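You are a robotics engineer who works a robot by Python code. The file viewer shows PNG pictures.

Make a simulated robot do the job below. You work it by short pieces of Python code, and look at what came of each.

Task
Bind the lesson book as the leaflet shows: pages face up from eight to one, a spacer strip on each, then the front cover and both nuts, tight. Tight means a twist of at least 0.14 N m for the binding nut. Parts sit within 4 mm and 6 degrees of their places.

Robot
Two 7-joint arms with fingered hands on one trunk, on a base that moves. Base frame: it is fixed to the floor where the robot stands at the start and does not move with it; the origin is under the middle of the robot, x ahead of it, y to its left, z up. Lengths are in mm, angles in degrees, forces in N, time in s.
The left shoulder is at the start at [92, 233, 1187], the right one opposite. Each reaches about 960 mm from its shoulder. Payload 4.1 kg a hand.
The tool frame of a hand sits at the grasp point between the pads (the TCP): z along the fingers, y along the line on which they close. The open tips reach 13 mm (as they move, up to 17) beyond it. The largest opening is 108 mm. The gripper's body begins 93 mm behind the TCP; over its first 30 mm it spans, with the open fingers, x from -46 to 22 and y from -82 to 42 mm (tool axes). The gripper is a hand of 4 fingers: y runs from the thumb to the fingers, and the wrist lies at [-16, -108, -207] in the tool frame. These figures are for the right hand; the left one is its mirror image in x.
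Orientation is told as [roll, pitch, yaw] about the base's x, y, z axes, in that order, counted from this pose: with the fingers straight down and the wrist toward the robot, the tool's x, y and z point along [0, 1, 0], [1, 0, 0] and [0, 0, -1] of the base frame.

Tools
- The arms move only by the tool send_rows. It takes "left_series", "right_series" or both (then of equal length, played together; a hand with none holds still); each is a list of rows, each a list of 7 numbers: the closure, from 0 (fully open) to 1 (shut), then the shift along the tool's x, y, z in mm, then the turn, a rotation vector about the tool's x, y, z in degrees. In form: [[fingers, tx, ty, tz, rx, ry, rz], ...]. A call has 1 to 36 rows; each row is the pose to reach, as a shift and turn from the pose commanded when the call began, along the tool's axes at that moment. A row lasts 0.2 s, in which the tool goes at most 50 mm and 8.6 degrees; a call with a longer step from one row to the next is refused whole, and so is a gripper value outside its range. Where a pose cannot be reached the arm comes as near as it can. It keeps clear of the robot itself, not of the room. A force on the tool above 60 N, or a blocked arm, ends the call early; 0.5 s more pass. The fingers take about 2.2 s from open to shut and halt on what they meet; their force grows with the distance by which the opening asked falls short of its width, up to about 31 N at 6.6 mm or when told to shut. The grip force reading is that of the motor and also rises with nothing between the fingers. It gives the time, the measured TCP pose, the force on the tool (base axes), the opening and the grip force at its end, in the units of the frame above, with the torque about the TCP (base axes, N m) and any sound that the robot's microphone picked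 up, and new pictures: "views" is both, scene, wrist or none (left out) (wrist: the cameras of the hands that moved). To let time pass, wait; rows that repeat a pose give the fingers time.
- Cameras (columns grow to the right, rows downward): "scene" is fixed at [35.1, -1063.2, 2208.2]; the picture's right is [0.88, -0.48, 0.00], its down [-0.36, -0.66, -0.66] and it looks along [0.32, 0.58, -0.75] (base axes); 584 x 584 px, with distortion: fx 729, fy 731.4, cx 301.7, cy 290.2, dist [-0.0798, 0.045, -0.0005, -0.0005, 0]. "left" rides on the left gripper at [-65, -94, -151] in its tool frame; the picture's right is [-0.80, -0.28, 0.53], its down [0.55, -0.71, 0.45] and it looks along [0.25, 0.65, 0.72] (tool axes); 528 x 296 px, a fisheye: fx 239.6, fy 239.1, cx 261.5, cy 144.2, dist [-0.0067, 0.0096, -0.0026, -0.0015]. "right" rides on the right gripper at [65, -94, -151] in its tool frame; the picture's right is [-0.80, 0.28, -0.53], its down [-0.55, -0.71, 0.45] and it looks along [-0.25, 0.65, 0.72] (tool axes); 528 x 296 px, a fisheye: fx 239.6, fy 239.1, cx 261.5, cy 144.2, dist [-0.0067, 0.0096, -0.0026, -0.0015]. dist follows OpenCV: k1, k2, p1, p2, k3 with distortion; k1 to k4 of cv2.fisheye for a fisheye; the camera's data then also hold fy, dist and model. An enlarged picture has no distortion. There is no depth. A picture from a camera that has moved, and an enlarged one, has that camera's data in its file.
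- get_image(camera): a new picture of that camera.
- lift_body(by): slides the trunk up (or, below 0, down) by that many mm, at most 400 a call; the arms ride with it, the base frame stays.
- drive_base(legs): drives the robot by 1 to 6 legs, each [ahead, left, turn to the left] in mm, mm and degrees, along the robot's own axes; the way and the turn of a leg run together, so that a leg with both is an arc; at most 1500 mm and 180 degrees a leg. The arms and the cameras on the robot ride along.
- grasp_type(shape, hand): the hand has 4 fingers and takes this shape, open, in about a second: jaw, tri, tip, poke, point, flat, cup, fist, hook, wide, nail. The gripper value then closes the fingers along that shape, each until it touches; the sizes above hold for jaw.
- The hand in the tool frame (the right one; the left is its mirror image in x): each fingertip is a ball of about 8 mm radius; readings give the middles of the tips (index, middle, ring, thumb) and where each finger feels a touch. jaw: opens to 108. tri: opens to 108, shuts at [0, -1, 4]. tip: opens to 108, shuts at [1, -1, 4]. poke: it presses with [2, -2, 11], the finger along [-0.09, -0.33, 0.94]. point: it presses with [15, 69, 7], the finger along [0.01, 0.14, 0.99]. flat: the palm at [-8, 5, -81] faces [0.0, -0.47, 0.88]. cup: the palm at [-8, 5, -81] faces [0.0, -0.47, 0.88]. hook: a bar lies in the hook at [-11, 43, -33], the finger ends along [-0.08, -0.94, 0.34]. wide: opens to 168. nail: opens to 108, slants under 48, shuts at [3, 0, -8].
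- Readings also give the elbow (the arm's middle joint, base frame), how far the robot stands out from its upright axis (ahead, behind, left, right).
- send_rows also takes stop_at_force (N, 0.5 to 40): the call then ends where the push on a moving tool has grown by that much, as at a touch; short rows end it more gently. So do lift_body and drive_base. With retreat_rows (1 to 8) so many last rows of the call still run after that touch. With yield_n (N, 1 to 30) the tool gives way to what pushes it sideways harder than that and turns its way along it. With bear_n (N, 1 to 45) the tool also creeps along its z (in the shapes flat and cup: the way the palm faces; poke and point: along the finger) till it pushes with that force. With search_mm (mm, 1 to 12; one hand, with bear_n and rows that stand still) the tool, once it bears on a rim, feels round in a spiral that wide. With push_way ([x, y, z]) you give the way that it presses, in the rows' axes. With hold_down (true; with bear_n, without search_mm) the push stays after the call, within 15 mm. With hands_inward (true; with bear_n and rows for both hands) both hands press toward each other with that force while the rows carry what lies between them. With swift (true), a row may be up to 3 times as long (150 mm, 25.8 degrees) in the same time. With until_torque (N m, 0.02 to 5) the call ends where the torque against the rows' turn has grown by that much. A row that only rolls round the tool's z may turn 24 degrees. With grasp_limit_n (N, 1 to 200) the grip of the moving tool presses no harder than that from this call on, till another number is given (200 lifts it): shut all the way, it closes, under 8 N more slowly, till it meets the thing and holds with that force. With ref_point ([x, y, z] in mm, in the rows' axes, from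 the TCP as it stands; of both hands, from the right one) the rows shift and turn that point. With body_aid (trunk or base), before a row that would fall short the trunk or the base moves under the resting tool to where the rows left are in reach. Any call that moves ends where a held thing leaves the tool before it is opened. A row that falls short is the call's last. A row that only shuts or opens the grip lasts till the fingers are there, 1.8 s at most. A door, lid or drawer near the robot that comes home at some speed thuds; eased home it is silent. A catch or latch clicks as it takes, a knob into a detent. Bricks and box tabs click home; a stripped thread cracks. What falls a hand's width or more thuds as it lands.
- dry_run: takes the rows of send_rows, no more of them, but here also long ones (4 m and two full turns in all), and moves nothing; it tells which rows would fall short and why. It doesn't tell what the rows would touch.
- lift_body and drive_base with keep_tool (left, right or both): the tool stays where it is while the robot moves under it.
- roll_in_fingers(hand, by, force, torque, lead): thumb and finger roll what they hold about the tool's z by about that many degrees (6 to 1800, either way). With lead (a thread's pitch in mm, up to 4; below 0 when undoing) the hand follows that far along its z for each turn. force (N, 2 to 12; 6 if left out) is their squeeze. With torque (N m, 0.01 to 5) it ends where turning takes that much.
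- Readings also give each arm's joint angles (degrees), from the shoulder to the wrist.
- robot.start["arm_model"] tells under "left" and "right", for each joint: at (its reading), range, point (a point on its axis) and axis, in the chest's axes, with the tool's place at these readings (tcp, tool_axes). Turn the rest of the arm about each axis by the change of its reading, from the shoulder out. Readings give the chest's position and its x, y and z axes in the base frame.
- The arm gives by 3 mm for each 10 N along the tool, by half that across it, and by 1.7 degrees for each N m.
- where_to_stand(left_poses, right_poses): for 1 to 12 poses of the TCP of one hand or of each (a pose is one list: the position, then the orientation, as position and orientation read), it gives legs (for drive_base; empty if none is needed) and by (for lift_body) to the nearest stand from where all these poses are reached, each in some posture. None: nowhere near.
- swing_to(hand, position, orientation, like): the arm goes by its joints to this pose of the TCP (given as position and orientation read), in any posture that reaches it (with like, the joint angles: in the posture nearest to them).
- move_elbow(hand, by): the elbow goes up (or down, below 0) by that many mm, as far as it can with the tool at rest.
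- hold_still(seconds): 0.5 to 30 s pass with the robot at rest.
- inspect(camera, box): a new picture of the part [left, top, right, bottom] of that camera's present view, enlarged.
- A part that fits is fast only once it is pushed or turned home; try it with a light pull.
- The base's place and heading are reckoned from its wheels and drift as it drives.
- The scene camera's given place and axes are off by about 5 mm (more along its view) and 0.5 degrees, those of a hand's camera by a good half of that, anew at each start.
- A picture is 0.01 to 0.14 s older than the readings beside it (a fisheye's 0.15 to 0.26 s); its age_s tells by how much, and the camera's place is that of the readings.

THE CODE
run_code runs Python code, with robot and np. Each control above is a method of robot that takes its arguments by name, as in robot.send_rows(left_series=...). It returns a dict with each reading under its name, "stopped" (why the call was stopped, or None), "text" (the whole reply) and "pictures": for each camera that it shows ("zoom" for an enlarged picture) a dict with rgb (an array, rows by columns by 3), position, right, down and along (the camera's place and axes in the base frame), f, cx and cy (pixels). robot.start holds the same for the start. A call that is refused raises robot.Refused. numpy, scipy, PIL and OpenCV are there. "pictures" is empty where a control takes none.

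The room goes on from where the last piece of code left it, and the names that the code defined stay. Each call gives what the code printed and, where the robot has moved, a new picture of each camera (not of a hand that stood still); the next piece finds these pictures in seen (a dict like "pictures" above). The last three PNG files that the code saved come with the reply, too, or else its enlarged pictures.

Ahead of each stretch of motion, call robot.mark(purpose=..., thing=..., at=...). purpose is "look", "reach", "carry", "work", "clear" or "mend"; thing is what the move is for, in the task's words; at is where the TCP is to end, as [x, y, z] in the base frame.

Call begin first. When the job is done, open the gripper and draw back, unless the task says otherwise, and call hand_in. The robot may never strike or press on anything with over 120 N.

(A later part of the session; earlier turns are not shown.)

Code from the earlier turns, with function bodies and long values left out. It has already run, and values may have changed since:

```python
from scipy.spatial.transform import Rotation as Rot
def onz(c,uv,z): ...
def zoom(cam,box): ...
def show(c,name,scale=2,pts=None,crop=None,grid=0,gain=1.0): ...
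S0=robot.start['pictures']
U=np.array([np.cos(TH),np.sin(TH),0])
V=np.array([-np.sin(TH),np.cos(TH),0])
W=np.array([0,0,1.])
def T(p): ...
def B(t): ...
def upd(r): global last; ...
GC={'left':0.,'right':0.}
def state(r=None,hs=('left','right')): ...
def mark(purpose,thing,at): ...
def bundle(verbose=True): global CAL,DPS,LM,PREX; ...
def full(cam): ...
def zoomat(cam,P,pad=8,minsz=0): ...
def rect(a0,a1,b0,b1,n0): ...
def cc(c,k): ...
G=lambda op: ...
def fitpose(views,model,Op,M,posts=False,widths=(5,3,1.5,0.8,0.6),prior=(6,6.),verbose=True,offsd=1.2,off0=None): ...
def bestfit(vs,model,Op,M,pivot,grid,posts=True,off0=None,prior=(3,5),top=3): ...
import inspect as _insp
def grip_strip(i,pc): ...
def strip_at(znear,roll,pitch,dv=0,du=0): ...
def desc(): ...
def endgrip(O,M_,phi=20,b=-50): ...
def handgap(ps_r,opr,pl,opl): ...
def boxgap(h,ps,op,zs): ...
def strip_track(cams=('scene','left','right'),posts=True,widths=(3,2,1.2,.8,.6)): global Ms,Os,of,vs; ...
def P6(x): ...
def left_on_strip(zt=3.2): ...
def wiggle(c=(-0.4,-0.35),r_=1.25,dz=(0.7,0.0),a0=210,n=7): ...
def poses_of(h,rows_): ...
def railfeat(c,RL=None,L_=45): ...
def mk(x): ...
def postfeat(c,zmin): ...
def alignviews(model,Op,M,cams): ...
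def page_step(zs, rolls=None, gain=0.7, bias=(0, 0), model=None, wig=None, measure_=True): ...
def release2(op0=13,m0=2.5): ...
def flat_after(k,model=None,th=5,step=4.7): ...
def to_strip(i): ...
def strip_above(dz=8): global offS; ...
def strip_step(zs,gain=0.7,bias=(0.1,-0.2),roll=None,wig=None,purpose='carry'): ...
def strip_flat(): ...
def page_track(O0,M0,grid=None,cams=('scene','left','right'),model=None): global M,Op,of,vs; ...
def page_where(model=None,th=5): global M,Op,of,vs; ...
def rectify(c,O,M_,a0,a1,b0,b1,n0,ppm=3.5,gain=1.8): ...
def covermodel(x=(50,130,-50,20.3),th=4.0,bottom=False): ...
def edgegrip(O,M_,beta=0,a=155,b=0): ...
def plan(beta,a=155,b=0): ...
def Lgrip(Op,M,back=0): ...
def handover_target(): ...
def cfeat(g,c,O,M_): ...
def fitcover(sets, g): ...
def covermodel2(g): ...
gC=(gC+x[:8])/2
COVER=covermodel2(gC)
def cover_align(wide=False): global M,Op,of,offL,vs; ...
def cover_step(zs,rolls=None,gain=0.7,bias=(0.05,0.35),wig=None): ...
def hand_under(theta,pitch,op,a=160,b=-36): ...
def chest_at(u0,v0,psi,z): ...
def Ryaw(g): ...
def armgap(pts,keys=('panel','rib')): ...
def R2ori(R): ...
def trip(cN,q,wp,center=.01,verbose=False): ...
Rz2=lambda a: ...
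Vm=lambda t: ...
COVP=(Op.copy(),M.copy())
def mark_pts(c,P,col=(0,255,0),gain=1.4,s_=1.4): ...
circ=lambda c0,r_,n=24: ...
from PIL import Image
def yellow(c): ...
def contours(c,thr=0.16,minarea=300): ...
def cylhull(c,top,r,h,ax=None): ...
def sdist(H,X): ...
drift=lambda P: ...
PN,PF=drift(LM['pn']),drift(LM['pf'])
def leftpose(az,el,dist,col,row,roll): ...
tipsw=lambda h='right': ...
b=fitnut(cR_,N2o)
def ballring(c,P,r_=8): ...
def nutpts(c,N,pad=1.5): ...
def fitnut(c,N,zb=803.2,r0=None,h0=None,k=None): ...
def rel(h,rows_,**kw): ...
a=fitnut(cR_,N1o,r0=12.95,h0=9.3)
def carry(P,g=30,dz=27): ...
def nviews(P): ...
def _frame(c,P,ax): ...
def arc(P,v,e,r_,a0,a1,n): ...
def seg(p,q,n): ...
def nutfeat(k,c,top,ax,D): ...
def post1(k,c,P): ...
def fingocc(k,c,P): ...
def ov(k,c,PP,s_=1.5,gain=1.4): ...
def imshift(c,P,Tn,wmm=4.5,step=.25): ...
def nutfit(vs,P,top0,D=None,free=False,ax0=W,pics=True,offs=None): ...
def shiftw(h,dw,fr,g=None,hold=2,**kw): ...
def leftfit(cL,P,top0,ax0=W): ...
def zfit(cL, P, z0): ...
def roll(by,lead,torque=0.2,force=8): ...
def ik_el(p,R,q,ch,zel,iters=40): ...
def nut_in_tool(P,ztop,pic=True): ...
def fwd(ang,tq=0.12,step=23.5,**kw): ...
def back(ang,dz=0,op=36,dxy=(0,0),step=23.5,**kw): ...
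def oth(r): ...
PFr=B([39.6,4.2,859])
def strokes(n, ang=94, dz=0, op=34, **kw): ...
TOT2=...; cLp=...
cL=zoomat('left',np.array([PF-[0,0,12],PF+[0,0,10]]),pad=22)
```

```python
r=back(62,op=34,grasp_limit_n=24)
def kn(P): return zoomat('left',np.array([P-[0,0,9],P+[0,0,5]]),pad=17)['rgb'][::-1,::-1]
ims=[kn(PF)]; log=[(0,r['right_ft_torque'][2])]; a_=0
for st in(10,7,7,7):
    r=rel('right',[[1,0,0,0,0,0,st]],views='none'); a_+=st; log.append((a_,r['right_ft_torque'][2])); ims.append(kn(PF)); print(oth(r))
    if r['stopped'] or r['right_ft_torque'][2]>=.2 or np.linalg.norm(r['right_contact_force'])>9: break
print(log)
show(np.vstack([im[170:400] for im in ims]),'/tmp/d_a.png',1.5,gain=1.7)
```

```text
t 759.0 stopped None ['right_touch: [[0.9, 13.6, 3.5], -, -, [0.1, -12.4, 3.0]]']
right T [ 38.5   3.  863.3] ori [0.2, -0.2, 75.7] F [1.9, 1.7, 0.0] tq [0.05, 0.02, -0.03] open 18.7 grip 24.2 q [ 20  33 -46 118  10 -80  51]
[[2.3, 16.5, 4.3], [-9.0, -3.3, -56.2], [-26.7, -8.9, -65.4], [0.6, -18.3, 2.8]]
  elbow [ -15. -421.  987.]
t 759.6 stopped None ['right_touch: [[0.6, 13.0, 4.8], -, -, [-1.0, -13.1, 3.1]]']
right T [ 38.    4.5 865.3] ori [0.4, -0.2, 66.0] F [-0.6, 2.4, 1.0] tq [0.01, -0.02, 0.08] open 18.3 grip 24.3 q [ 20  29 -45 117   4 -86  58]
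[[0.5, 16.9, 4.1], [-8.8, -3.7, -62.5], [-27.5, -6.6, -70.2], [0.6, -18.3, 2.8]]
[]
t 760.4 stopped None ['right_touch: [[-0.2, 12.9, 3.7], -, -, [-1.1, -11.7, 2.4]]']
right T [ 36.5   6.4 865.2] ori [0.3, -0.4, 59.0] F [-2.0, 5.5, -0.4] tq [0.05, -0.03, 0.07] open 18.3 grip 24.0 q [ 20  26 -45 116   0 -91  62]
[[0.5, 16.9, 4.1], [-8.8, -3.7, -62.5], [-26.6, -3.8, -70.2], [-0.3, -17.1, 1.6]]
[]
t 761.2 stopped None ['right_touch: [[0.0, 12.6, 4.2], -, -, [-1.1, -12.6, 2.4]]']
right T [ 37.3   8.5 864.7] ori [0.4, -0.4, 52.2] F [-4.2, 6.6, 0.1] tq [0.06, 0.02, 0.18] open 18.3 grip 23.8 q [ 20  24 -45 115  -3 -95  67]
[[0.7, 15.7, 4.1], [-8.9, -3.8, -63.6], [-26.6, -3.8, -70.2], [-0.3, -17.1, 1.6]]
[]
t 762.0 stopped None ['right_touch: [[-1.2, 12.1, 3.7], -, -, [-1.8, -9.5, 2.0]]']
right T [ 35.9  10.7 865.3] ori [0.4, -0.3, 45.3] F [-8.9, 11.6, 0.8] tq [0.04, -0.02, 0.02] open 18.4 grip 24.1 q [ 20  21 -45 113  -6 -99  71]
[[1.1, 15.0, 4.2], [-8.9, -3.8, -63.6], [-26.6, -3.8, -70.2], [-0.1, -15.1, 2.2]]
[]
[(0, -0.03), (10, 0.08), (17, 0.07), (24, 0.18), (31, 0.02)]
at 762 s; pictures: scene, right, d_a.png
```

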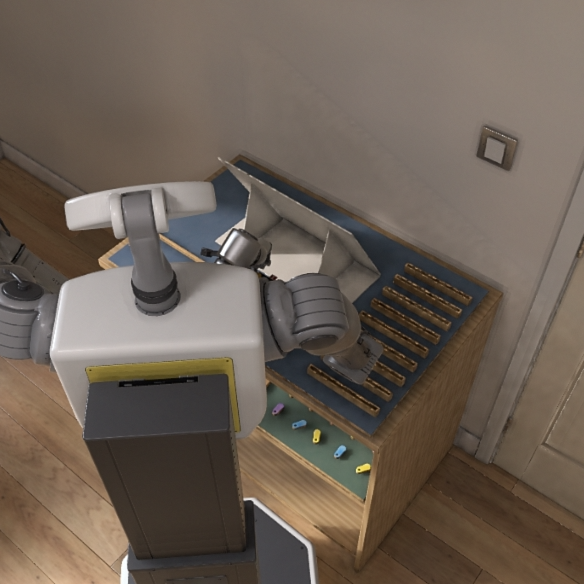

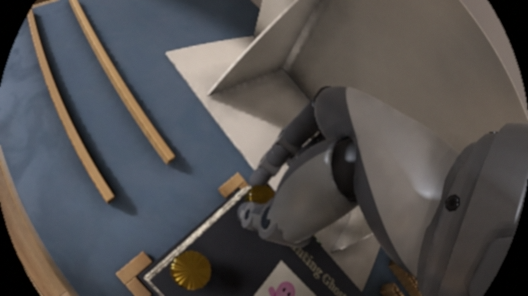

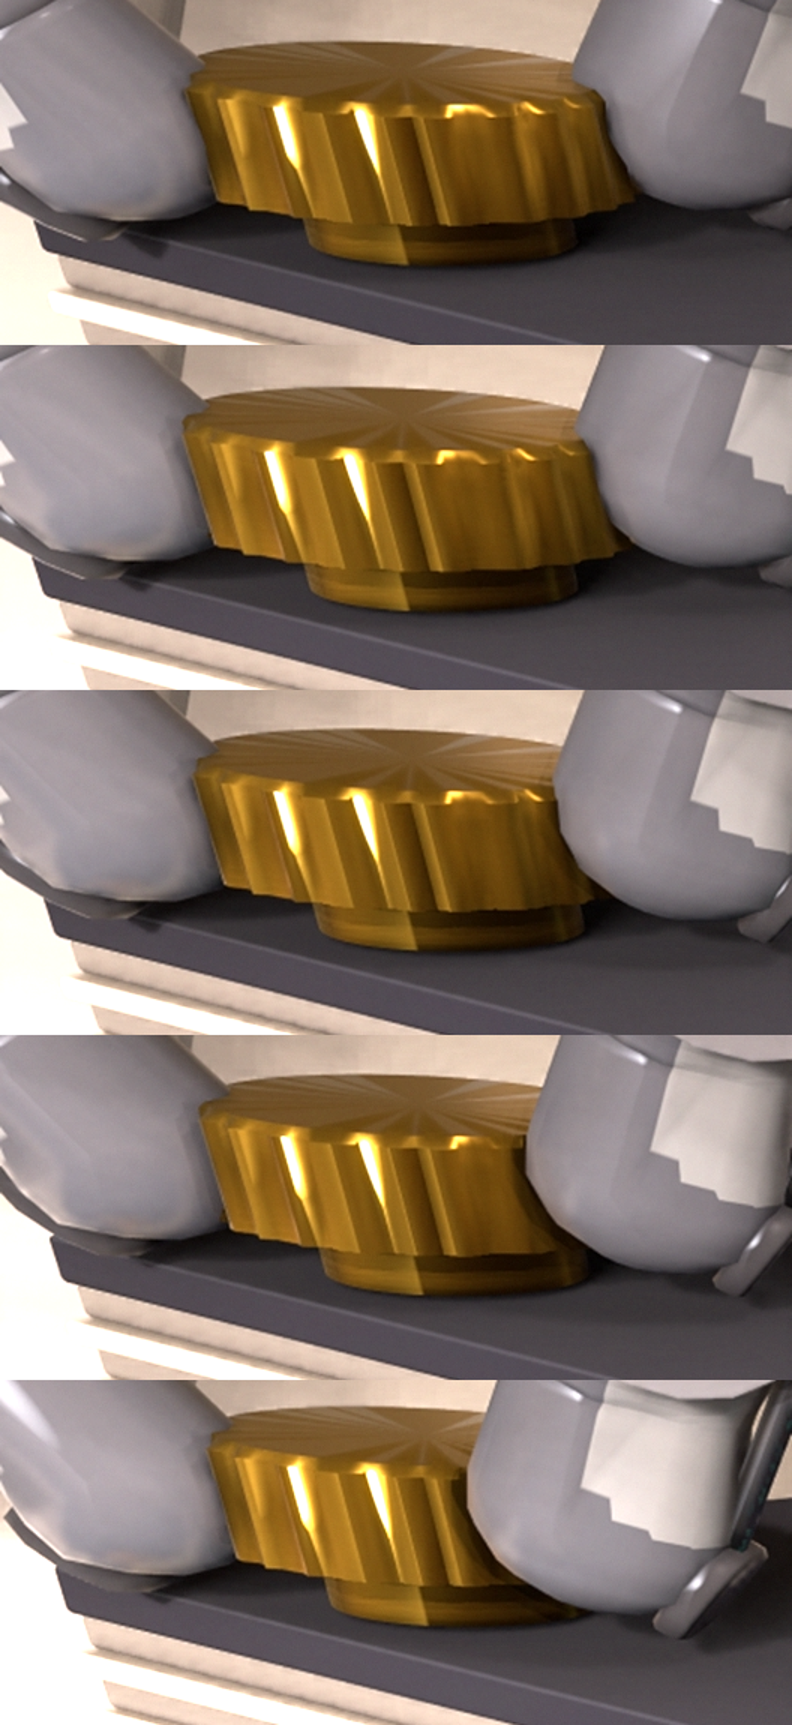

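```python
mark('mend','second binding nut',PFr+[0,0,5])
g=G(44)
r=rel('right',[[g,0,0,0,0,0,0],[g,0,0,-12,0,0,-7],[g,0,0,-22,0,0,-15],[g,0,0,-22,0,0,-33],[g,0,0,-22,0,0,-48]],views='none')
r=upd(robot.grasp_type(shape='tri',hand='right')); GC['right']=0; state(r,['right']); print(r['right_fingertips'],oth(r))
t2=nut_in_tool(PFr,863.7)
K0=kn(PF); show(K0,'/tmp/d_a.png',1.5,gain=1.7)
```

```text
t 764.7 stopped None []
right T [ 38.9   4.2 885.8] ori [0.1, -0.1, 92.9] F [0.1, -0.6, -0.6] tq [-0.01, 0.0, 0.04] open 44.2 grip 0.0 q [ 23  39 -44 121  24 -73  37]
[[0.7, 30.1, 5.0], [-10.1, -3.6, -50.0], [-27.2, -8.0, -60.3], [-3.1, -30.6, 1.8]]
right T [ 39.2   4.  885.6] ori [0.3, -0.3, 92.8] F [0.4, 0.8, -0.2] tq [0.01, 0.02, 0.01] open 104.2 grip 0.1 q [ 23  39 -44 121  24 -73  37]
[[9.5, 60.8, 4.3], [-10.8, 54.8, 3.8], [-27.2, -8.0, -60.3], [-7.0, -60.7, 2.3]] []
nut top T [ 45.9   4.8 863.7] in tool [-6.13  3.05 21.88] good 13 92
at 766 s; pictures: scene, right, d_b.png, d_a.png
```

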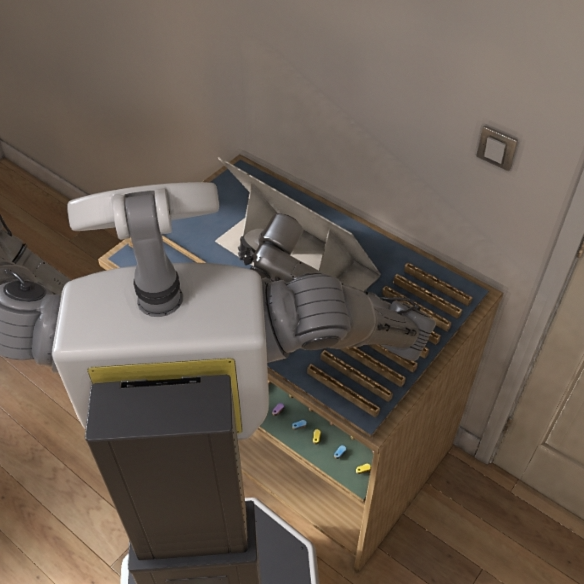

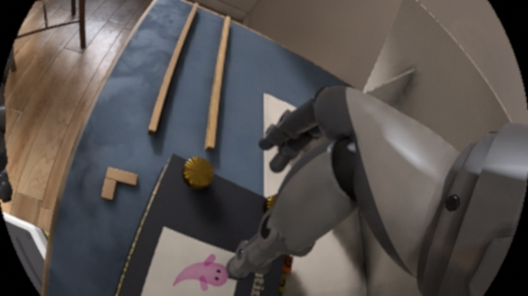

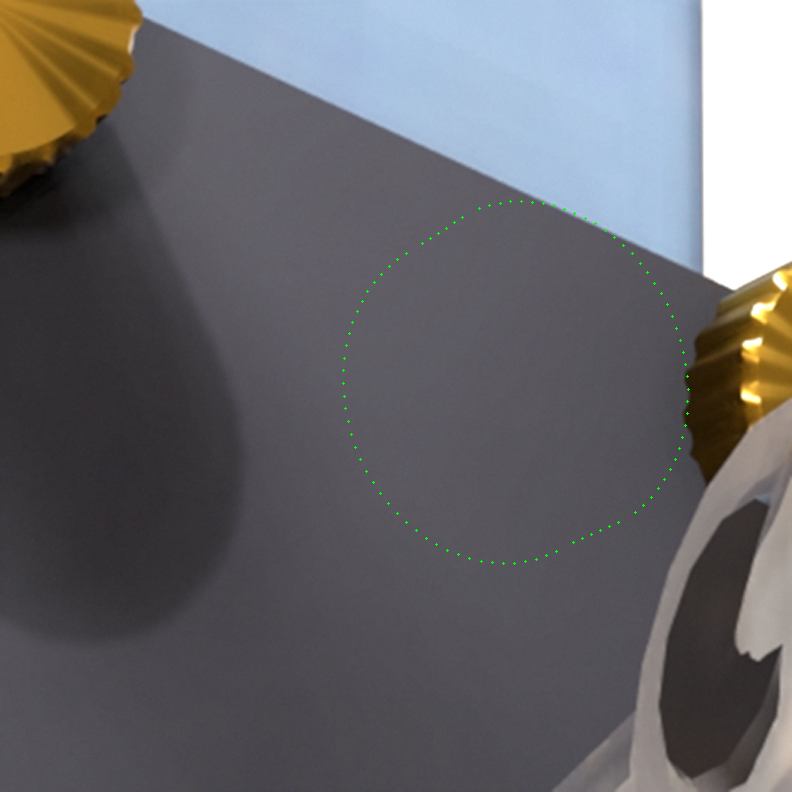

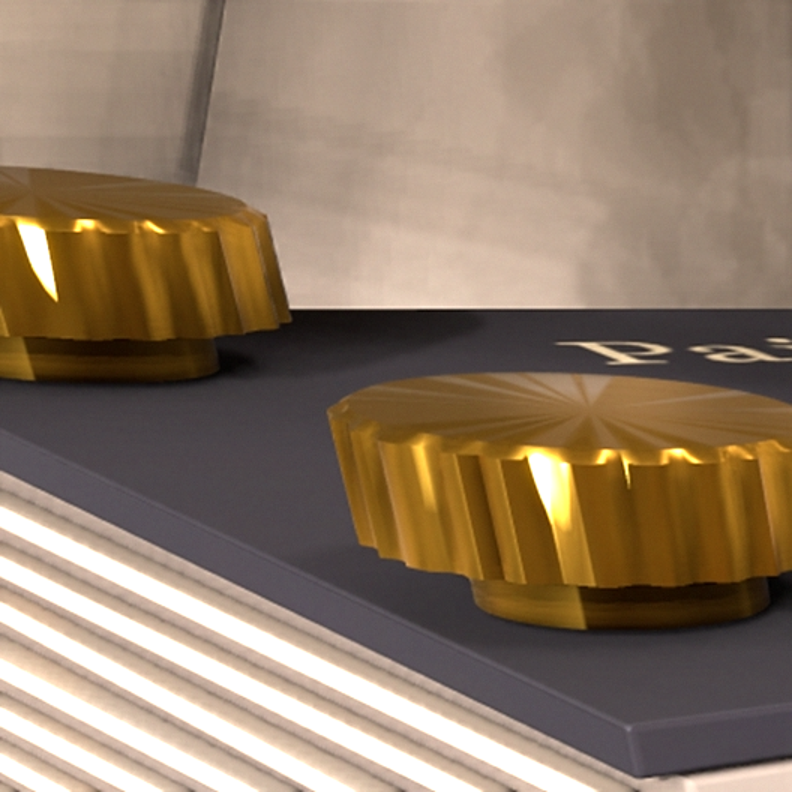

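```python
show(full('left')['rgb'][::-1,::-1],'/tmp/v_left.png',2.2,gain=1.2); show(full('right'),'/tmp/v_right.png',2.2,gain=1.3)
c=zoom('left',[370,70,528,228]); show(c['rgb'][::-1,::-1],'/tmp/d_a.png',2,gain=1.3)
print(r['text'][-700:])
```

```text
bow: [-59.5, 165.2, 1210.6]
right_position: [524.9, 77.6, 885.6]
right_orientation: [0.3, -0.3, 92.8]
right_contact_force: [0.4, 0.8, -0.2]
right_ft_torque: [0.01, 0.02, 0.01]
right_opening: 104.2
right_gripper_force: 0.1
right_shape: tri
right_fingertips: [[9.5, 60.8, 4.3], [-10.8, 54.8, 3.8], [-27.2, -8.0, -60.3], [-7.0, -60.7, 2.3]]
right_joint angles: [22.8, 39.1, -44.1, 121.3, 23.6, -73.0, 36.6]
right_elbow: [682.3, -334.8, 1013.8]
trunk travel left (down, up): [-795.0, 145.0]
robot x, y, heading: [169.3, -379.5, 67.4]
stands out: [642.0, 289.0, 502.0, 533.0]
chest position: [172.9, -377.8, 1287.0]
chest axes: [[0.3881, 0.9216, -0.0036], [-0.9216, 0.3881, 0.0002], [0.0016, 0.0033, 1.0]]
at 766 s; pictures: v_left.png, v_right.png, d_a.png
```

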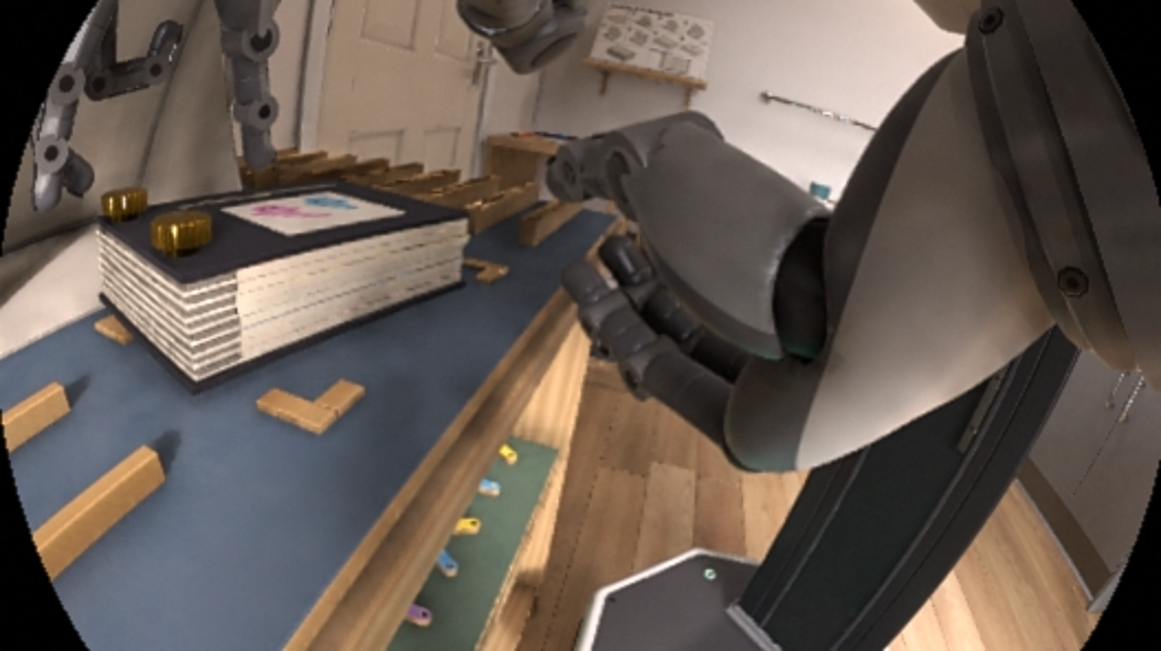

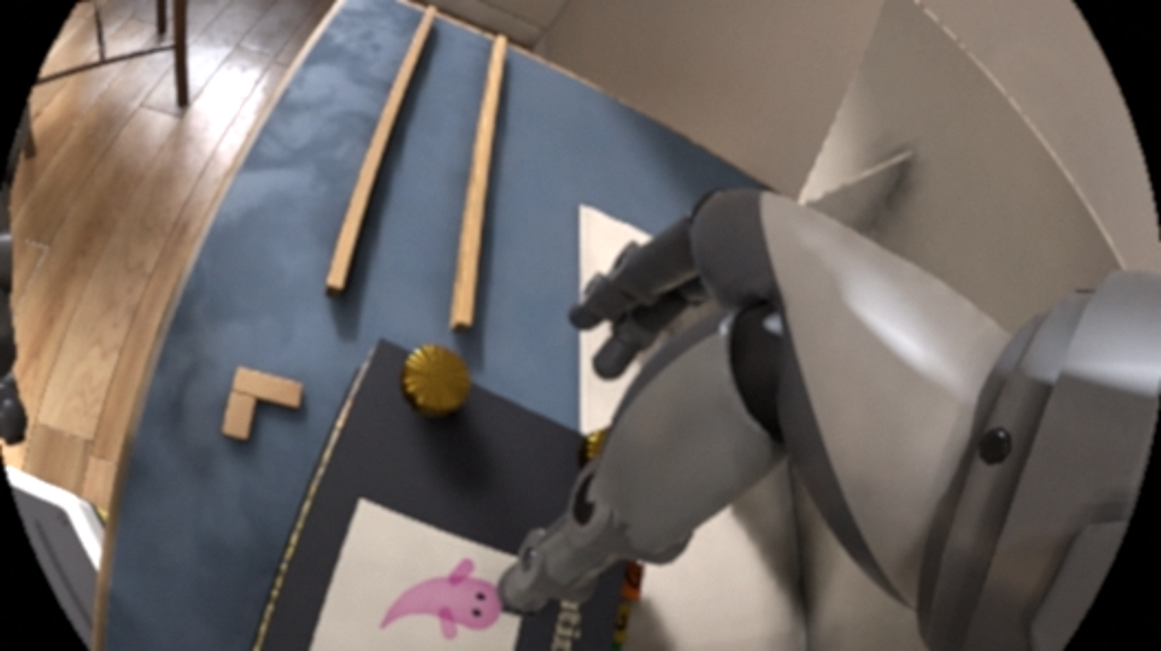

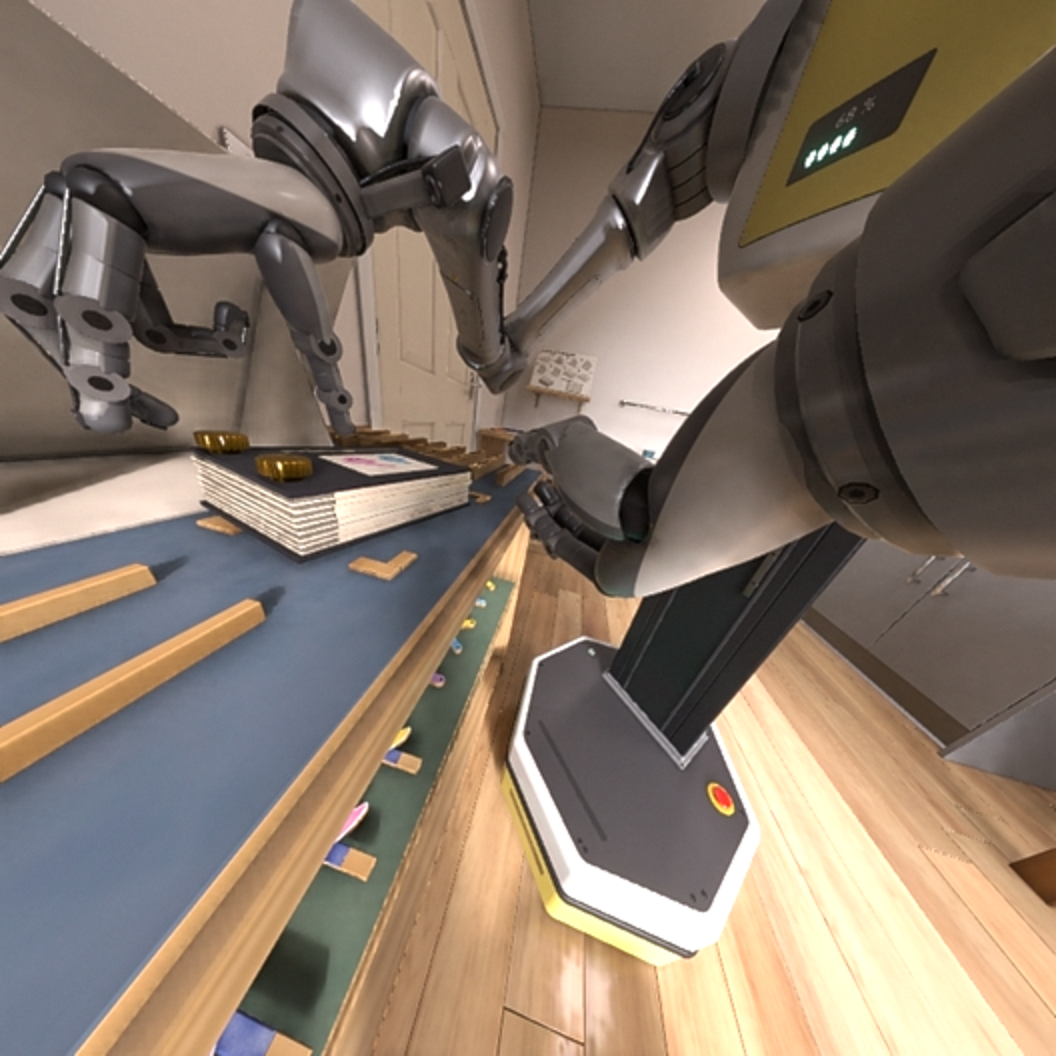

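```python
print(COVER['box'],COVER.keys(),gC); Op0,M0=COVP; print(T(Op0),M0.T@U,M0.T@V)
print({k:T(drift(LM[k])).round(1).tolist() for k in LM if k[:2] in('FL','FR','NL','NR')})
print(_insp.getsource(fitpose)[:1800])
cLf=cc(full('left'),'left'); cRf=cc(full('right'),'right')
unf=lambda x_,y_:(527-((x_+.5)/2.2-.5),295-((y_+.5)/2.2-.5))
for nm,uv in dict(FL=(98,223),NL=(181,274),NR=(468,212),FR=(340,180),lab1=(222,208),lab2=(286,236),lab3=(406,212)).items(): print(nm,T(onz(cLf,unf(*uv),851.5)).round(1))
for nm,uv in dict(NL=(381,340),lab2=(361,498)).items(): print('R',nm,T(onz(cRf,(uv[0]/2.2,uv[1]/2.2),851.5)).round(1))
print('nut1',T(onz(cRf,(440/2.2,378/2.2),865)).round(1))
```

```text
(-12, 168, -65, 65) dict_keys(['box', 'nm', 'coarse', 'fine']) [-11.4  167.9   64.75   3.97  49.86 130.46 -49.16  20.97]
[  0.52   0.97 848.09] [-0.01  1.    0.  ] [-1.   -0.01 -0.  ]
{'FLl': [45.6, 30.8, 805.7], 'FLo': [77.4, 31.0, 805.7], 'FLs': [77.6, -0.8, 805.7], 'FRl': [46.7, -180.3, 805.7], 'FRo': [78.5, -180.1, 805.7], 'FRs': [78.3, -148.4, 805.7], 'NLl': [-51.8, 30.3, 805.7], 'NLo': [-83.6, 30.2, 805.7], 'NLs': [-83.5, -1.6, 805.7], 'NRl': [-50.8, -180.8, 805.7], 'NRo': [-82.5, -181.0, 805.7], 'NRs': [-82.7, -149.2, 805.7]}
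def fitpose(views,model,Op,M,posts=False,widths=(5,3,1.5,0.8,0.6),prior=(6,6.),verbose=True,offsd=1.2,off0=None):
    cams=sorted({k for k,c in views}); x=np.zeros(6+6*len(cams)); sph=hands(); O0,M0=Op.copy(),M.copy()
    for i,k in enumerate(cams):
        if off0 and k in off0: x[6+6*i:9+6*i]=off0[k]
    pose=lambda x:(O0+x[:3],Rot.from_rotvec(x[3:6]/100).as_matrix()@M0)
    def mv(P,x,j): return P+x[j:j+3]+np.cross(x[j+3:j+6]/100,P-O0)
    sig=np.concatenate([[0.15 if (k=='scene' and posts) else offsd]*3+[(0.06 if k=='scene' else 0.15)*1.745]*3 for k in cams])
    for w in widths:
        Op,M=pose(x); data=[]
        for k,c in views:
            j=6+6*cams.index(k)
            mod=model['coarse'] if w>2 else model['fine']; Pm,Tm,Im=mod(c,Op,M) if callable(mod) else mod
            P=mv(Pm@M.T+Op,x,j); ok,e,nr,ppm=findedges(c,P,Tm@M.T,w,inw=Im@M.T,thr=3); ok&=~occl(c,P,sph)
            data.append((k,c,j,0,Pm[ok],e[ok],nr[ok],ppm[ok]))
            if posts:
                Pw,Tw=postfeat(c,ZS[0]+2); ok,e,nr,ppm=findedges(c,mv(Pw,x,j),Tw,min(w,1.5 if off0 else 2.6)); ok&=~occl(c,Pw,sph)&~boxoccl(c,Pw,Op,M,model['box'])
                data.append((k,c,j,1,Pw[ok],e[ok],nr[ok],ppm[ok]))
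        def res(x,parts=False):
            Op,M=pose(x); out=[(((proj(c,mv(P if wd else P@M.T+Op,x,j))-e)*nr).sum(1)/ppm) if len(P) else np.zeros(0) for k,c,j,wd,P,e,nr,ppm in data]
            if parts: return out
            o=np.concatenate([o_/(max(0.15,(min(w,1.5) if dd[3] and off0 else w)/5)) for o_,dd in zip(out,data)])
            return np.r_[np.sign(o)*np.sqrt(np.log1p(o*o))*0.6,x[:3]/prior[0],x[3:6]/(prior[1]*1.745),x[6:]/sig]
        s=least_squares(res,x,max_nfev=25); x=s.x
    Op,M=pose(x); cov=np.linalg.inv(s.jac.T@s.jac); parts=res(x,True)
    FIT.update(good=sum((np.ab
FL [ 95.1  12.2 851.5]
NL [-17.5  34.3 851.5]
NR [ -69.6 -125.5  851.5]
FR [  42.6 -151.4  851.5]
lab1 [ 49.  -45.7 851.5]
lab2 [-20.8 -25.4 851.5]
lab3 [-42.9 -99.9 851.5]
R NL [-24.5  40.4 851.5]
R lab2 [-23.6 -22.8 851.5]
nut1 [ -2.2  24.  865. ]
at 766 s; pictures: none, as the robot has not moved
```

```python
def bookpose(u,v,yaw,z=849.5):
    return B([u,v,z]),Rot.from_euler('z',yaw,degrees=True).as_matrix()@np.array([-V,U,W]).T
Ob,Mb=bookpose(36,11,-17)
crn=lambda Ob,Mb,n=2:rect(-11.4,167.9,-64.75,64.75,n)@Mb.T+Ob
def bviews(Ob,Mb): return [('left',zoomat('left',np.vstack([crn(Ob,Mb),crn(Ob,Mb,-46)]),pad=5)),('right',zoomat('right',np.vstack([crn(Ob,Mb)]),pad=5))]
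vs=bviews(Ob,Mb)
Ob,Mb,of=bestfit(vs,COVER,Ob,Mb,Ob,[(-6,6,2),(-6,6,2),(0,0,1),(0,0,1),(0,0,1),(-4,4,1)],posts=False) if False else fitpose(vs,COVER,Ob,Mb,widths=(6,4,3,2,1.2,.8),prior=(6,4))
def bstate(Ob,Mb): print('book',T(Ob).round(1),'yaw %.1f'%np.degrees(np.arctan2(Mb[:,1]@V,Mb[:,1]@U)),'normal u,v %.1f %.1f'%(np.degrees(Mb[:,2]@U),np.degrees(Mb[:,2]@V)),'corners',[T(x_).round(1).tolist() for x_ in np.array([[-11.4,-64.75,2],[-11.4,64.75,2],[167.9,64.75,2],[167.9,-64.75,2]])@Mb.T+Ob])
bstate(Ob,Mb)
for (k,c),n in zip(vs,'ab'):
    mod=COVER['fine']; Pm=(mod(c,Ob,Mb) if callable(mod) else mod)[0]
    P=np.vstack([Pm@Mb.T+Ob,circ(Ob+Mb@[0,40,15.5],13),circ(Ob+Mb@[0,-40,15.5],13)])+of[k][:3]
    Image.fromarray(ov(k,c,P,s_=1.9)).save(f'/tmp/d_{n}.png')
cs_=cc(full('scene'),'scene'); a=cs_['rgb'].astype(float); b=S0['scene']['rgb'].astype(float)
show(np.hstack([a[140:300,200:400],b[140:300,200:400],np.abs(a-b)[140:300,200:400]*3]),'/tmp/d_c.png',2.6)
```

```text
Traceback (most recent call last):
  File "code253", line 8, in <module>
    Ob,Mb,of=bestfit(vs,COVER,Ob,Mb,Ob,[(-6,6,2),(-6,6,2),(0,0,1),(0,0,1),(0,0,1),(-4,4,1)],posts=False) if False else fitpose(vs,COVER,Ob,Mb,widths=(6,4,3,2,1.2,.8),prior=(6,4))
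                                                                                                                       ~~~~~~~^^^^^^^^^^^^^^^^^^^^^^^^^^^^^^^^^^^^^^^^^^^^^^^^^^^^
  File "code62", line 13, in fitpose
    mod=model['coarse'] if w>2 else model['fine']; Pm,Tm,Im=mod(c,Op,M) if callable(mod) else mod
                                                            ~~~^^^^^^^^
  File "code61", line 8, in f
    L.append(seg((*p,n_),(*q,n_),step))
             ~~~^^^^^^^^^^^^^^^^^^^^^^
  File "code217", line 7, in seg
    def seg(p,q,n): return np.linspace(p,q,n),np.tile((q-p)/np.linalg.norm(q-p),(n,1))
                                                       ~^~
TypeError: unsupported operand type(s) for -: 'tuple' and 'tuple'
at 766 s; pictures: 1533_zoom.png, 1534_zoom.png
```

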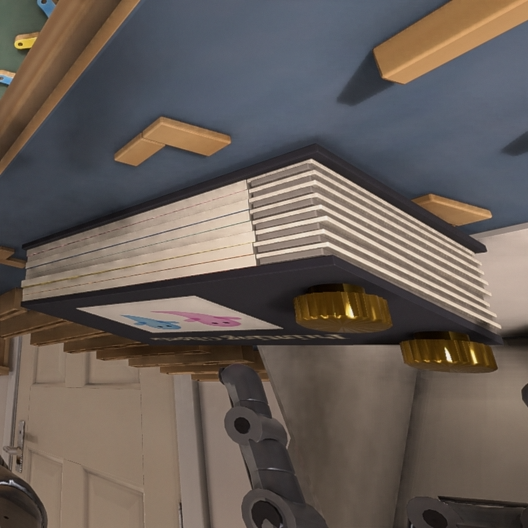

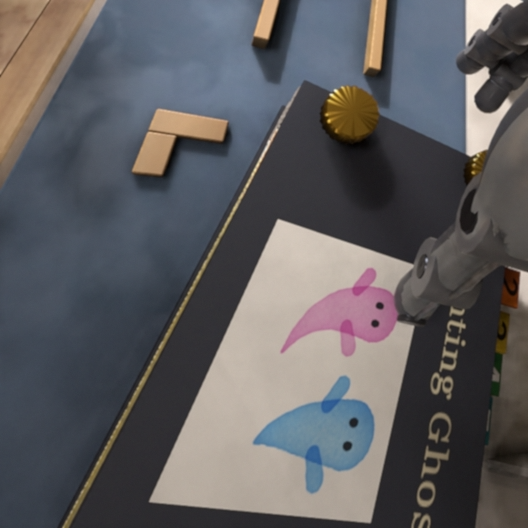

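```python
def seg(p,q,step=4,trim=2):
    p=np.array(p,float);q=np.array(q,float);L=np.linalg.norm(q-p);t=(q-p)/L
    s_=np.linspace(trim,L-trim,max(2,int(L/step))); return p+s_[:,None]*t,np.tile(t,(len(s_),1))
def segn(p,q,n): return np.linspace(p,q,n),np.tile((q-p)/np.linalg.norm(q-p),(n,1))
for f in(nutfeat,post1): exec(_insp.getsource(f).replace('seg(','segn('))
def bstate(Ob,Mb): print('book',T(Ob).round(1),'yaw %.1f'%np.degrees(np.arctan2(Mb[:,1]@V,Mb[:,1]@U)),'normal u,v %.1f %.1f'%(np.degrees(Mb[:,2]@U),np.degrees(Mb[:,2]@V)),'corners',[T(x_).round(1).tolist() for x_ in np.array([[-11.4,-64.75,2],[-11.4,64.75,2],[167.9,64.75,2],[167.9,-64.75,2]])@Mb.T+Ob])
def bfit(Ob,Mb,widths=(5,3,2,1.2,.8),cams=('left','right')):
    vs=[x_ for x_ in bviews(Ob,Mb) if x_[0] in cams]
    Ob,Mb,of=fitpose(vs,COVER,Ob,Mb,widths=widths,prior=(6,3)); bstate(Ob,Mb)
    for (k,c),n in zip(vs,'ab'):
        mod=COVER['fine']; Pm=(mod(c,Ob,Mb) if callable(mod) else mod)[0]
        P=np.vstack([Pm@Mb.T+Ob,circ(Ob+Mb@[0,40,15.5],13),circ(Ob+Mb@[0,-40,15.5],13)]); P=P+of[k][:3]+np.cross(of[k][3:]/100,P-Ob)
        Image.fromarray(ov(k,c,P,s_=1.9)).save(f'/tmp/d_{n}.png')
    return Ob,Mb
Ob,Mb=bfit(*bookpose(36,11,-17))
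cs_=cc(full('scene'),'scene'); a=cs_['rgb'].astype(float); b=S0['scene']['rgb'].astype(float)
show(np.hstack([a[140:300,200:400],b[140:300,200:400],np.abs(a-b)[140:300,200:400]*3]),'/tmp/d_c.png',2.6)
```

```text
fit: l 177/245 r 144/181 | move [-3.1 -1.8  2.4] [-0.3  1.6  3.5] sd [0.85 0.84 0.84] off {'l': [-0.5, -0.1, 0.7], 'r': [0.4, 0.2, -0.6]}
book [ 35.   14.3 852. ] yaw -13.5 normal u,v -0.2 -1.6 corners [[-25.3, 40.4, 854.6], [100.6, 10.3, 854.1], [58.9, -164.0, 849.2], [-67.1, -133.9, 849.7]]
Traceback (most recent call last):
  File "code255", line 16, in <module>
    Ob,Mb=bfit(*bookpose(36,11,-17))
          ~~~~^^^^^^^^^^^^^^^^^^^^^^
  File "code255", line 13, in bfit
    P=np.vstack([Pm@Mb.T+Ob,circ(Ob+Mb@[0,40,15.5],13),circ(Ob+Mb@[0,-40,15.5],13)]); P=P+of[k][:3]+np.cross(of[k][3:]/100,P-Ob)
                                                                                                    ~~~~~~~~^^^^^^^^^^^^^^^^^^^^
ValueError: incompatible dimensions for cross product
(dimension must be 2 or 3)
at 766 s; pictures: 1535_zoom.png, 1536_zoom.png
```

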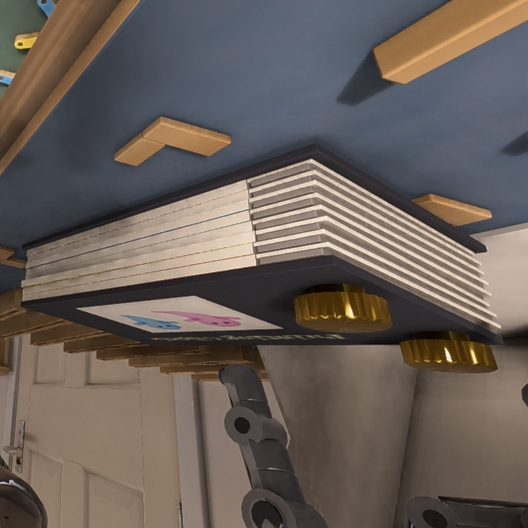

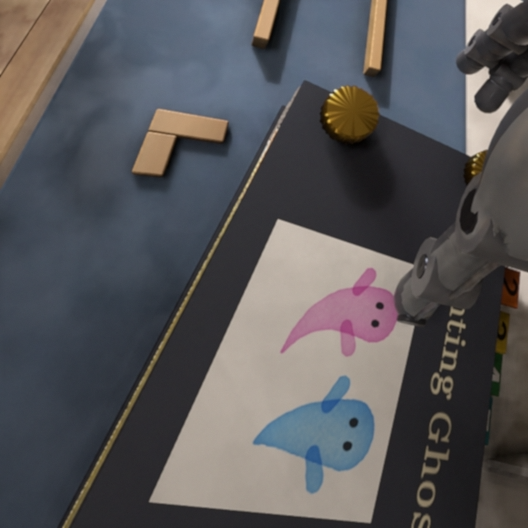

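```python
def bfit(Ob,Mb,widths=(5,3,2,1.2,.8),cams=('left','right')):
    vs=[x_ for x_ in bviews(Ob,Mb) if x_[0] in cams]
    Ob,Mb,of=fitpose(vs,COVER,Ob,Mb,widths=widths,prior=(6,3)); bstate(Ob,Mb)
    for (k,c),n in zip(vs,'ab'):
        mod=COVER['fine']; Pm=(mod(c,Ob,Mb) if callable(mod) else mod)[0]
        blk=np.vstack([seg(drift(LM[n_+'o']),drift(LM[n_+e_]),3,0)[0] for n_ in('FL','FR','NL','NR') for e_ in'ls'])
        P=np.vstack([Pm@Mb.T+Ob,circ(Ob+Mb@[0,40,15.5],13),circ(Ob+Mb@[0,-40,15.5],13),blk])+of[k]
        Image.fromarray(ov(k,c,P,s_=1.9)).save(f'/tmp/d_{n}.png')
    return Ob,Mb
Ob,Mb=bfit(*bookpose(35,14,-13.5,851.5),widths=(3,2,1.2,.8))
cs_=cc(full('scene'),'scene'); a=cs_['rgb'].astype(float); b=S0['scene']['rgb'].astype(float)
show(np.hstack([a[140:300,200:400],b[140:300,200:400],np.abs(a-b)[140:300,200:400]*3]),'/tmp/d_c.png',2.6)
```

```text
fit: l 178/247 r 122/154 | move [-0.3 -0.2  0.8] [-0.3  1.4  0. ] sd [0.85 0.84 0.85] off {'l': [-0.4, 0.0, 0.4], 'r': [0.4, -0.0, -0.3]}
book [ 34.9  14.3 852.3] yaw -13.5 normal u,v -0.0 -1.5 corners [[-25.4, 40.4, 855.0], [100.5, 10.2, 854.3], [58.8, -164.1, 849.7], [-67.2, -134.0, 850.5]]
at 766 s; pictures: d_a.png, d_b.png, d_c.png
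```

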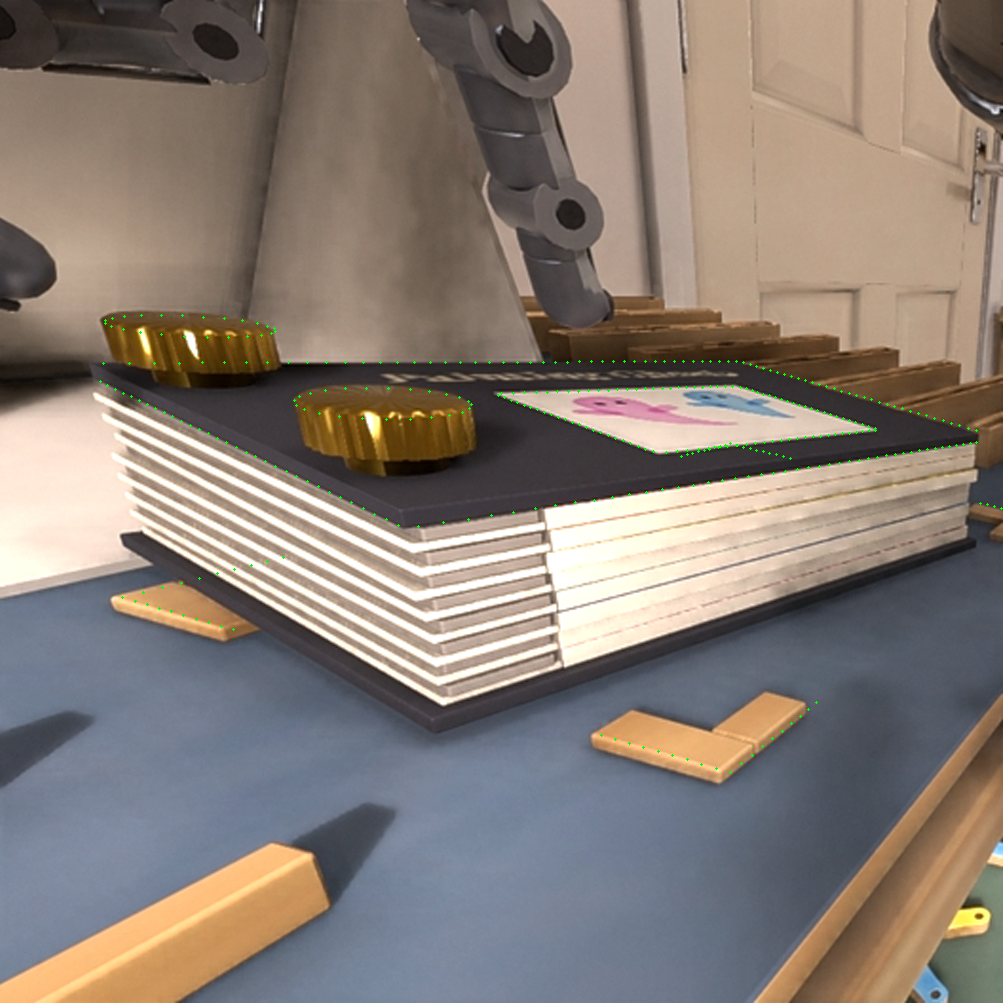

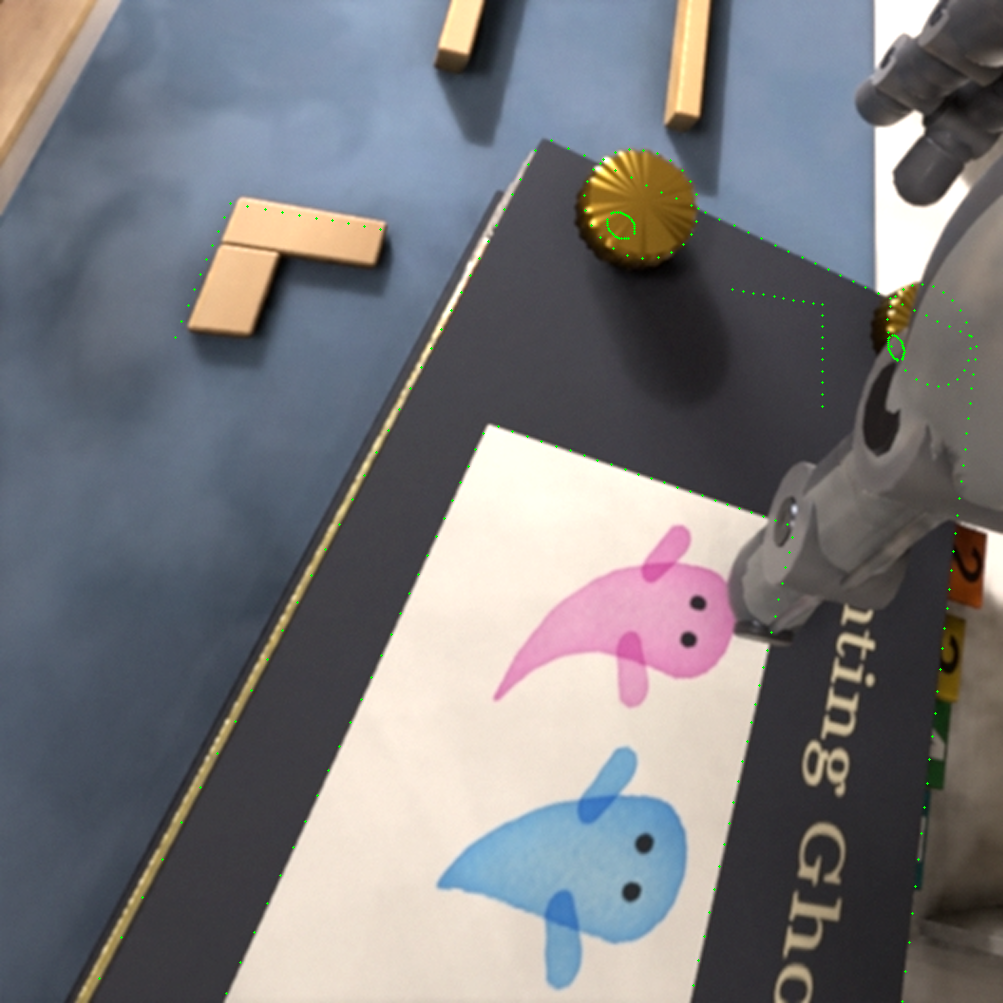

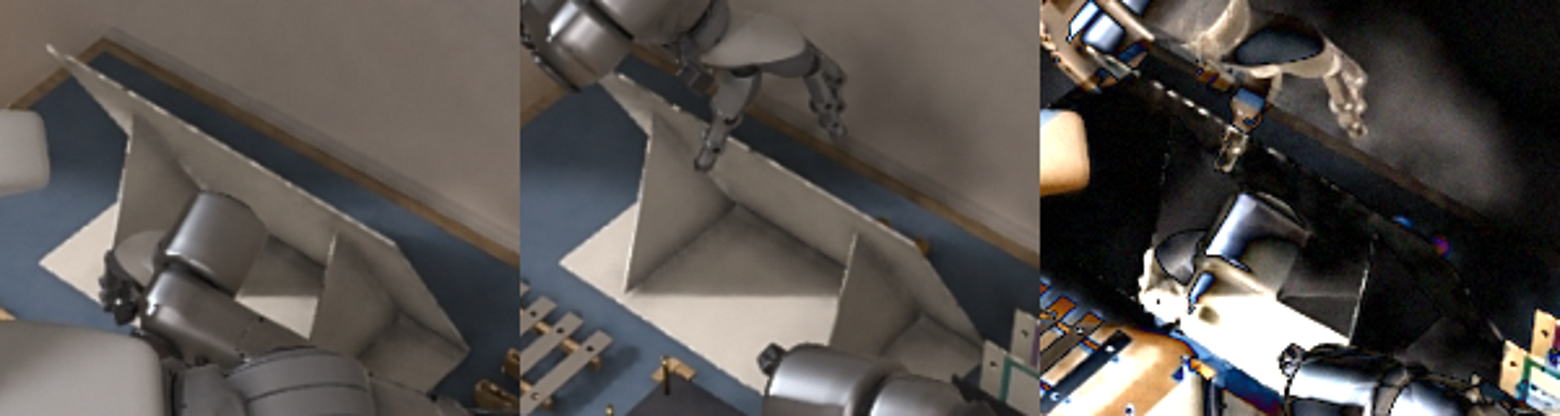

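```python
NRb=Ob+Mb@[167.9,-64.75,-43]
c=zoomat('left',np.array([NRb,drift(LM['NRo']),drift(LM['NRs']),drift(LM['NRl'])]),pad=8)
def blockpts(n_,w=12):
    o,l_,s_=[drift(LM[n_+e_]) for e_ in'ols']; el=(l_-o)/np.linalg.norm(l_-o); es=(s_-o)/np.linalg.norm(s_-o)
    pts=[o,l_,l_+w*es,o+w*es+w*el,s_+w*el,s_,o]; return np.vstack([seg(a_,b_,1.5,0)[0] for a_,b_ in zip(pts,pts[1:])])
bk=lambda n:np.vstack([seg(Ob+Mb@[120,-64.75,n],Ob+Mb@[167.9,-64.75,n],2,0)[0]])
Image.fromarray(ov('left',c,np.vstack([blockpts('NR'),bk(-41),bk(-45)]),s_=1.8)).save('/tmp/d_a.png')
c2=zoomat('left',np.array([Ob+Mb@[-11.4,-64.75,-43],drift(LM['NLo']),drift(LM['NLs']),drift(LM['NLl'])]),pad=8)
bk2=lambda n:np.vstack([seg(Ob+Mb@[-11.4,-64.75,n],Ob+Mb@[40,-64.75,n],2,0)[0],seg(Ob+Mb@[-11.4,-64.75,n],Ob+Mb@[-11.4,0,n],2,0)[0]])
Image.fromarray(ov('left',c2,np.vstack([blockpts('NL'),bk2(-41),bk2(-45)]),s_=1.8)).save('/tmp/d_b.png')
```

```text
at 766 s; pictures: d_a.png, d_b.png
```

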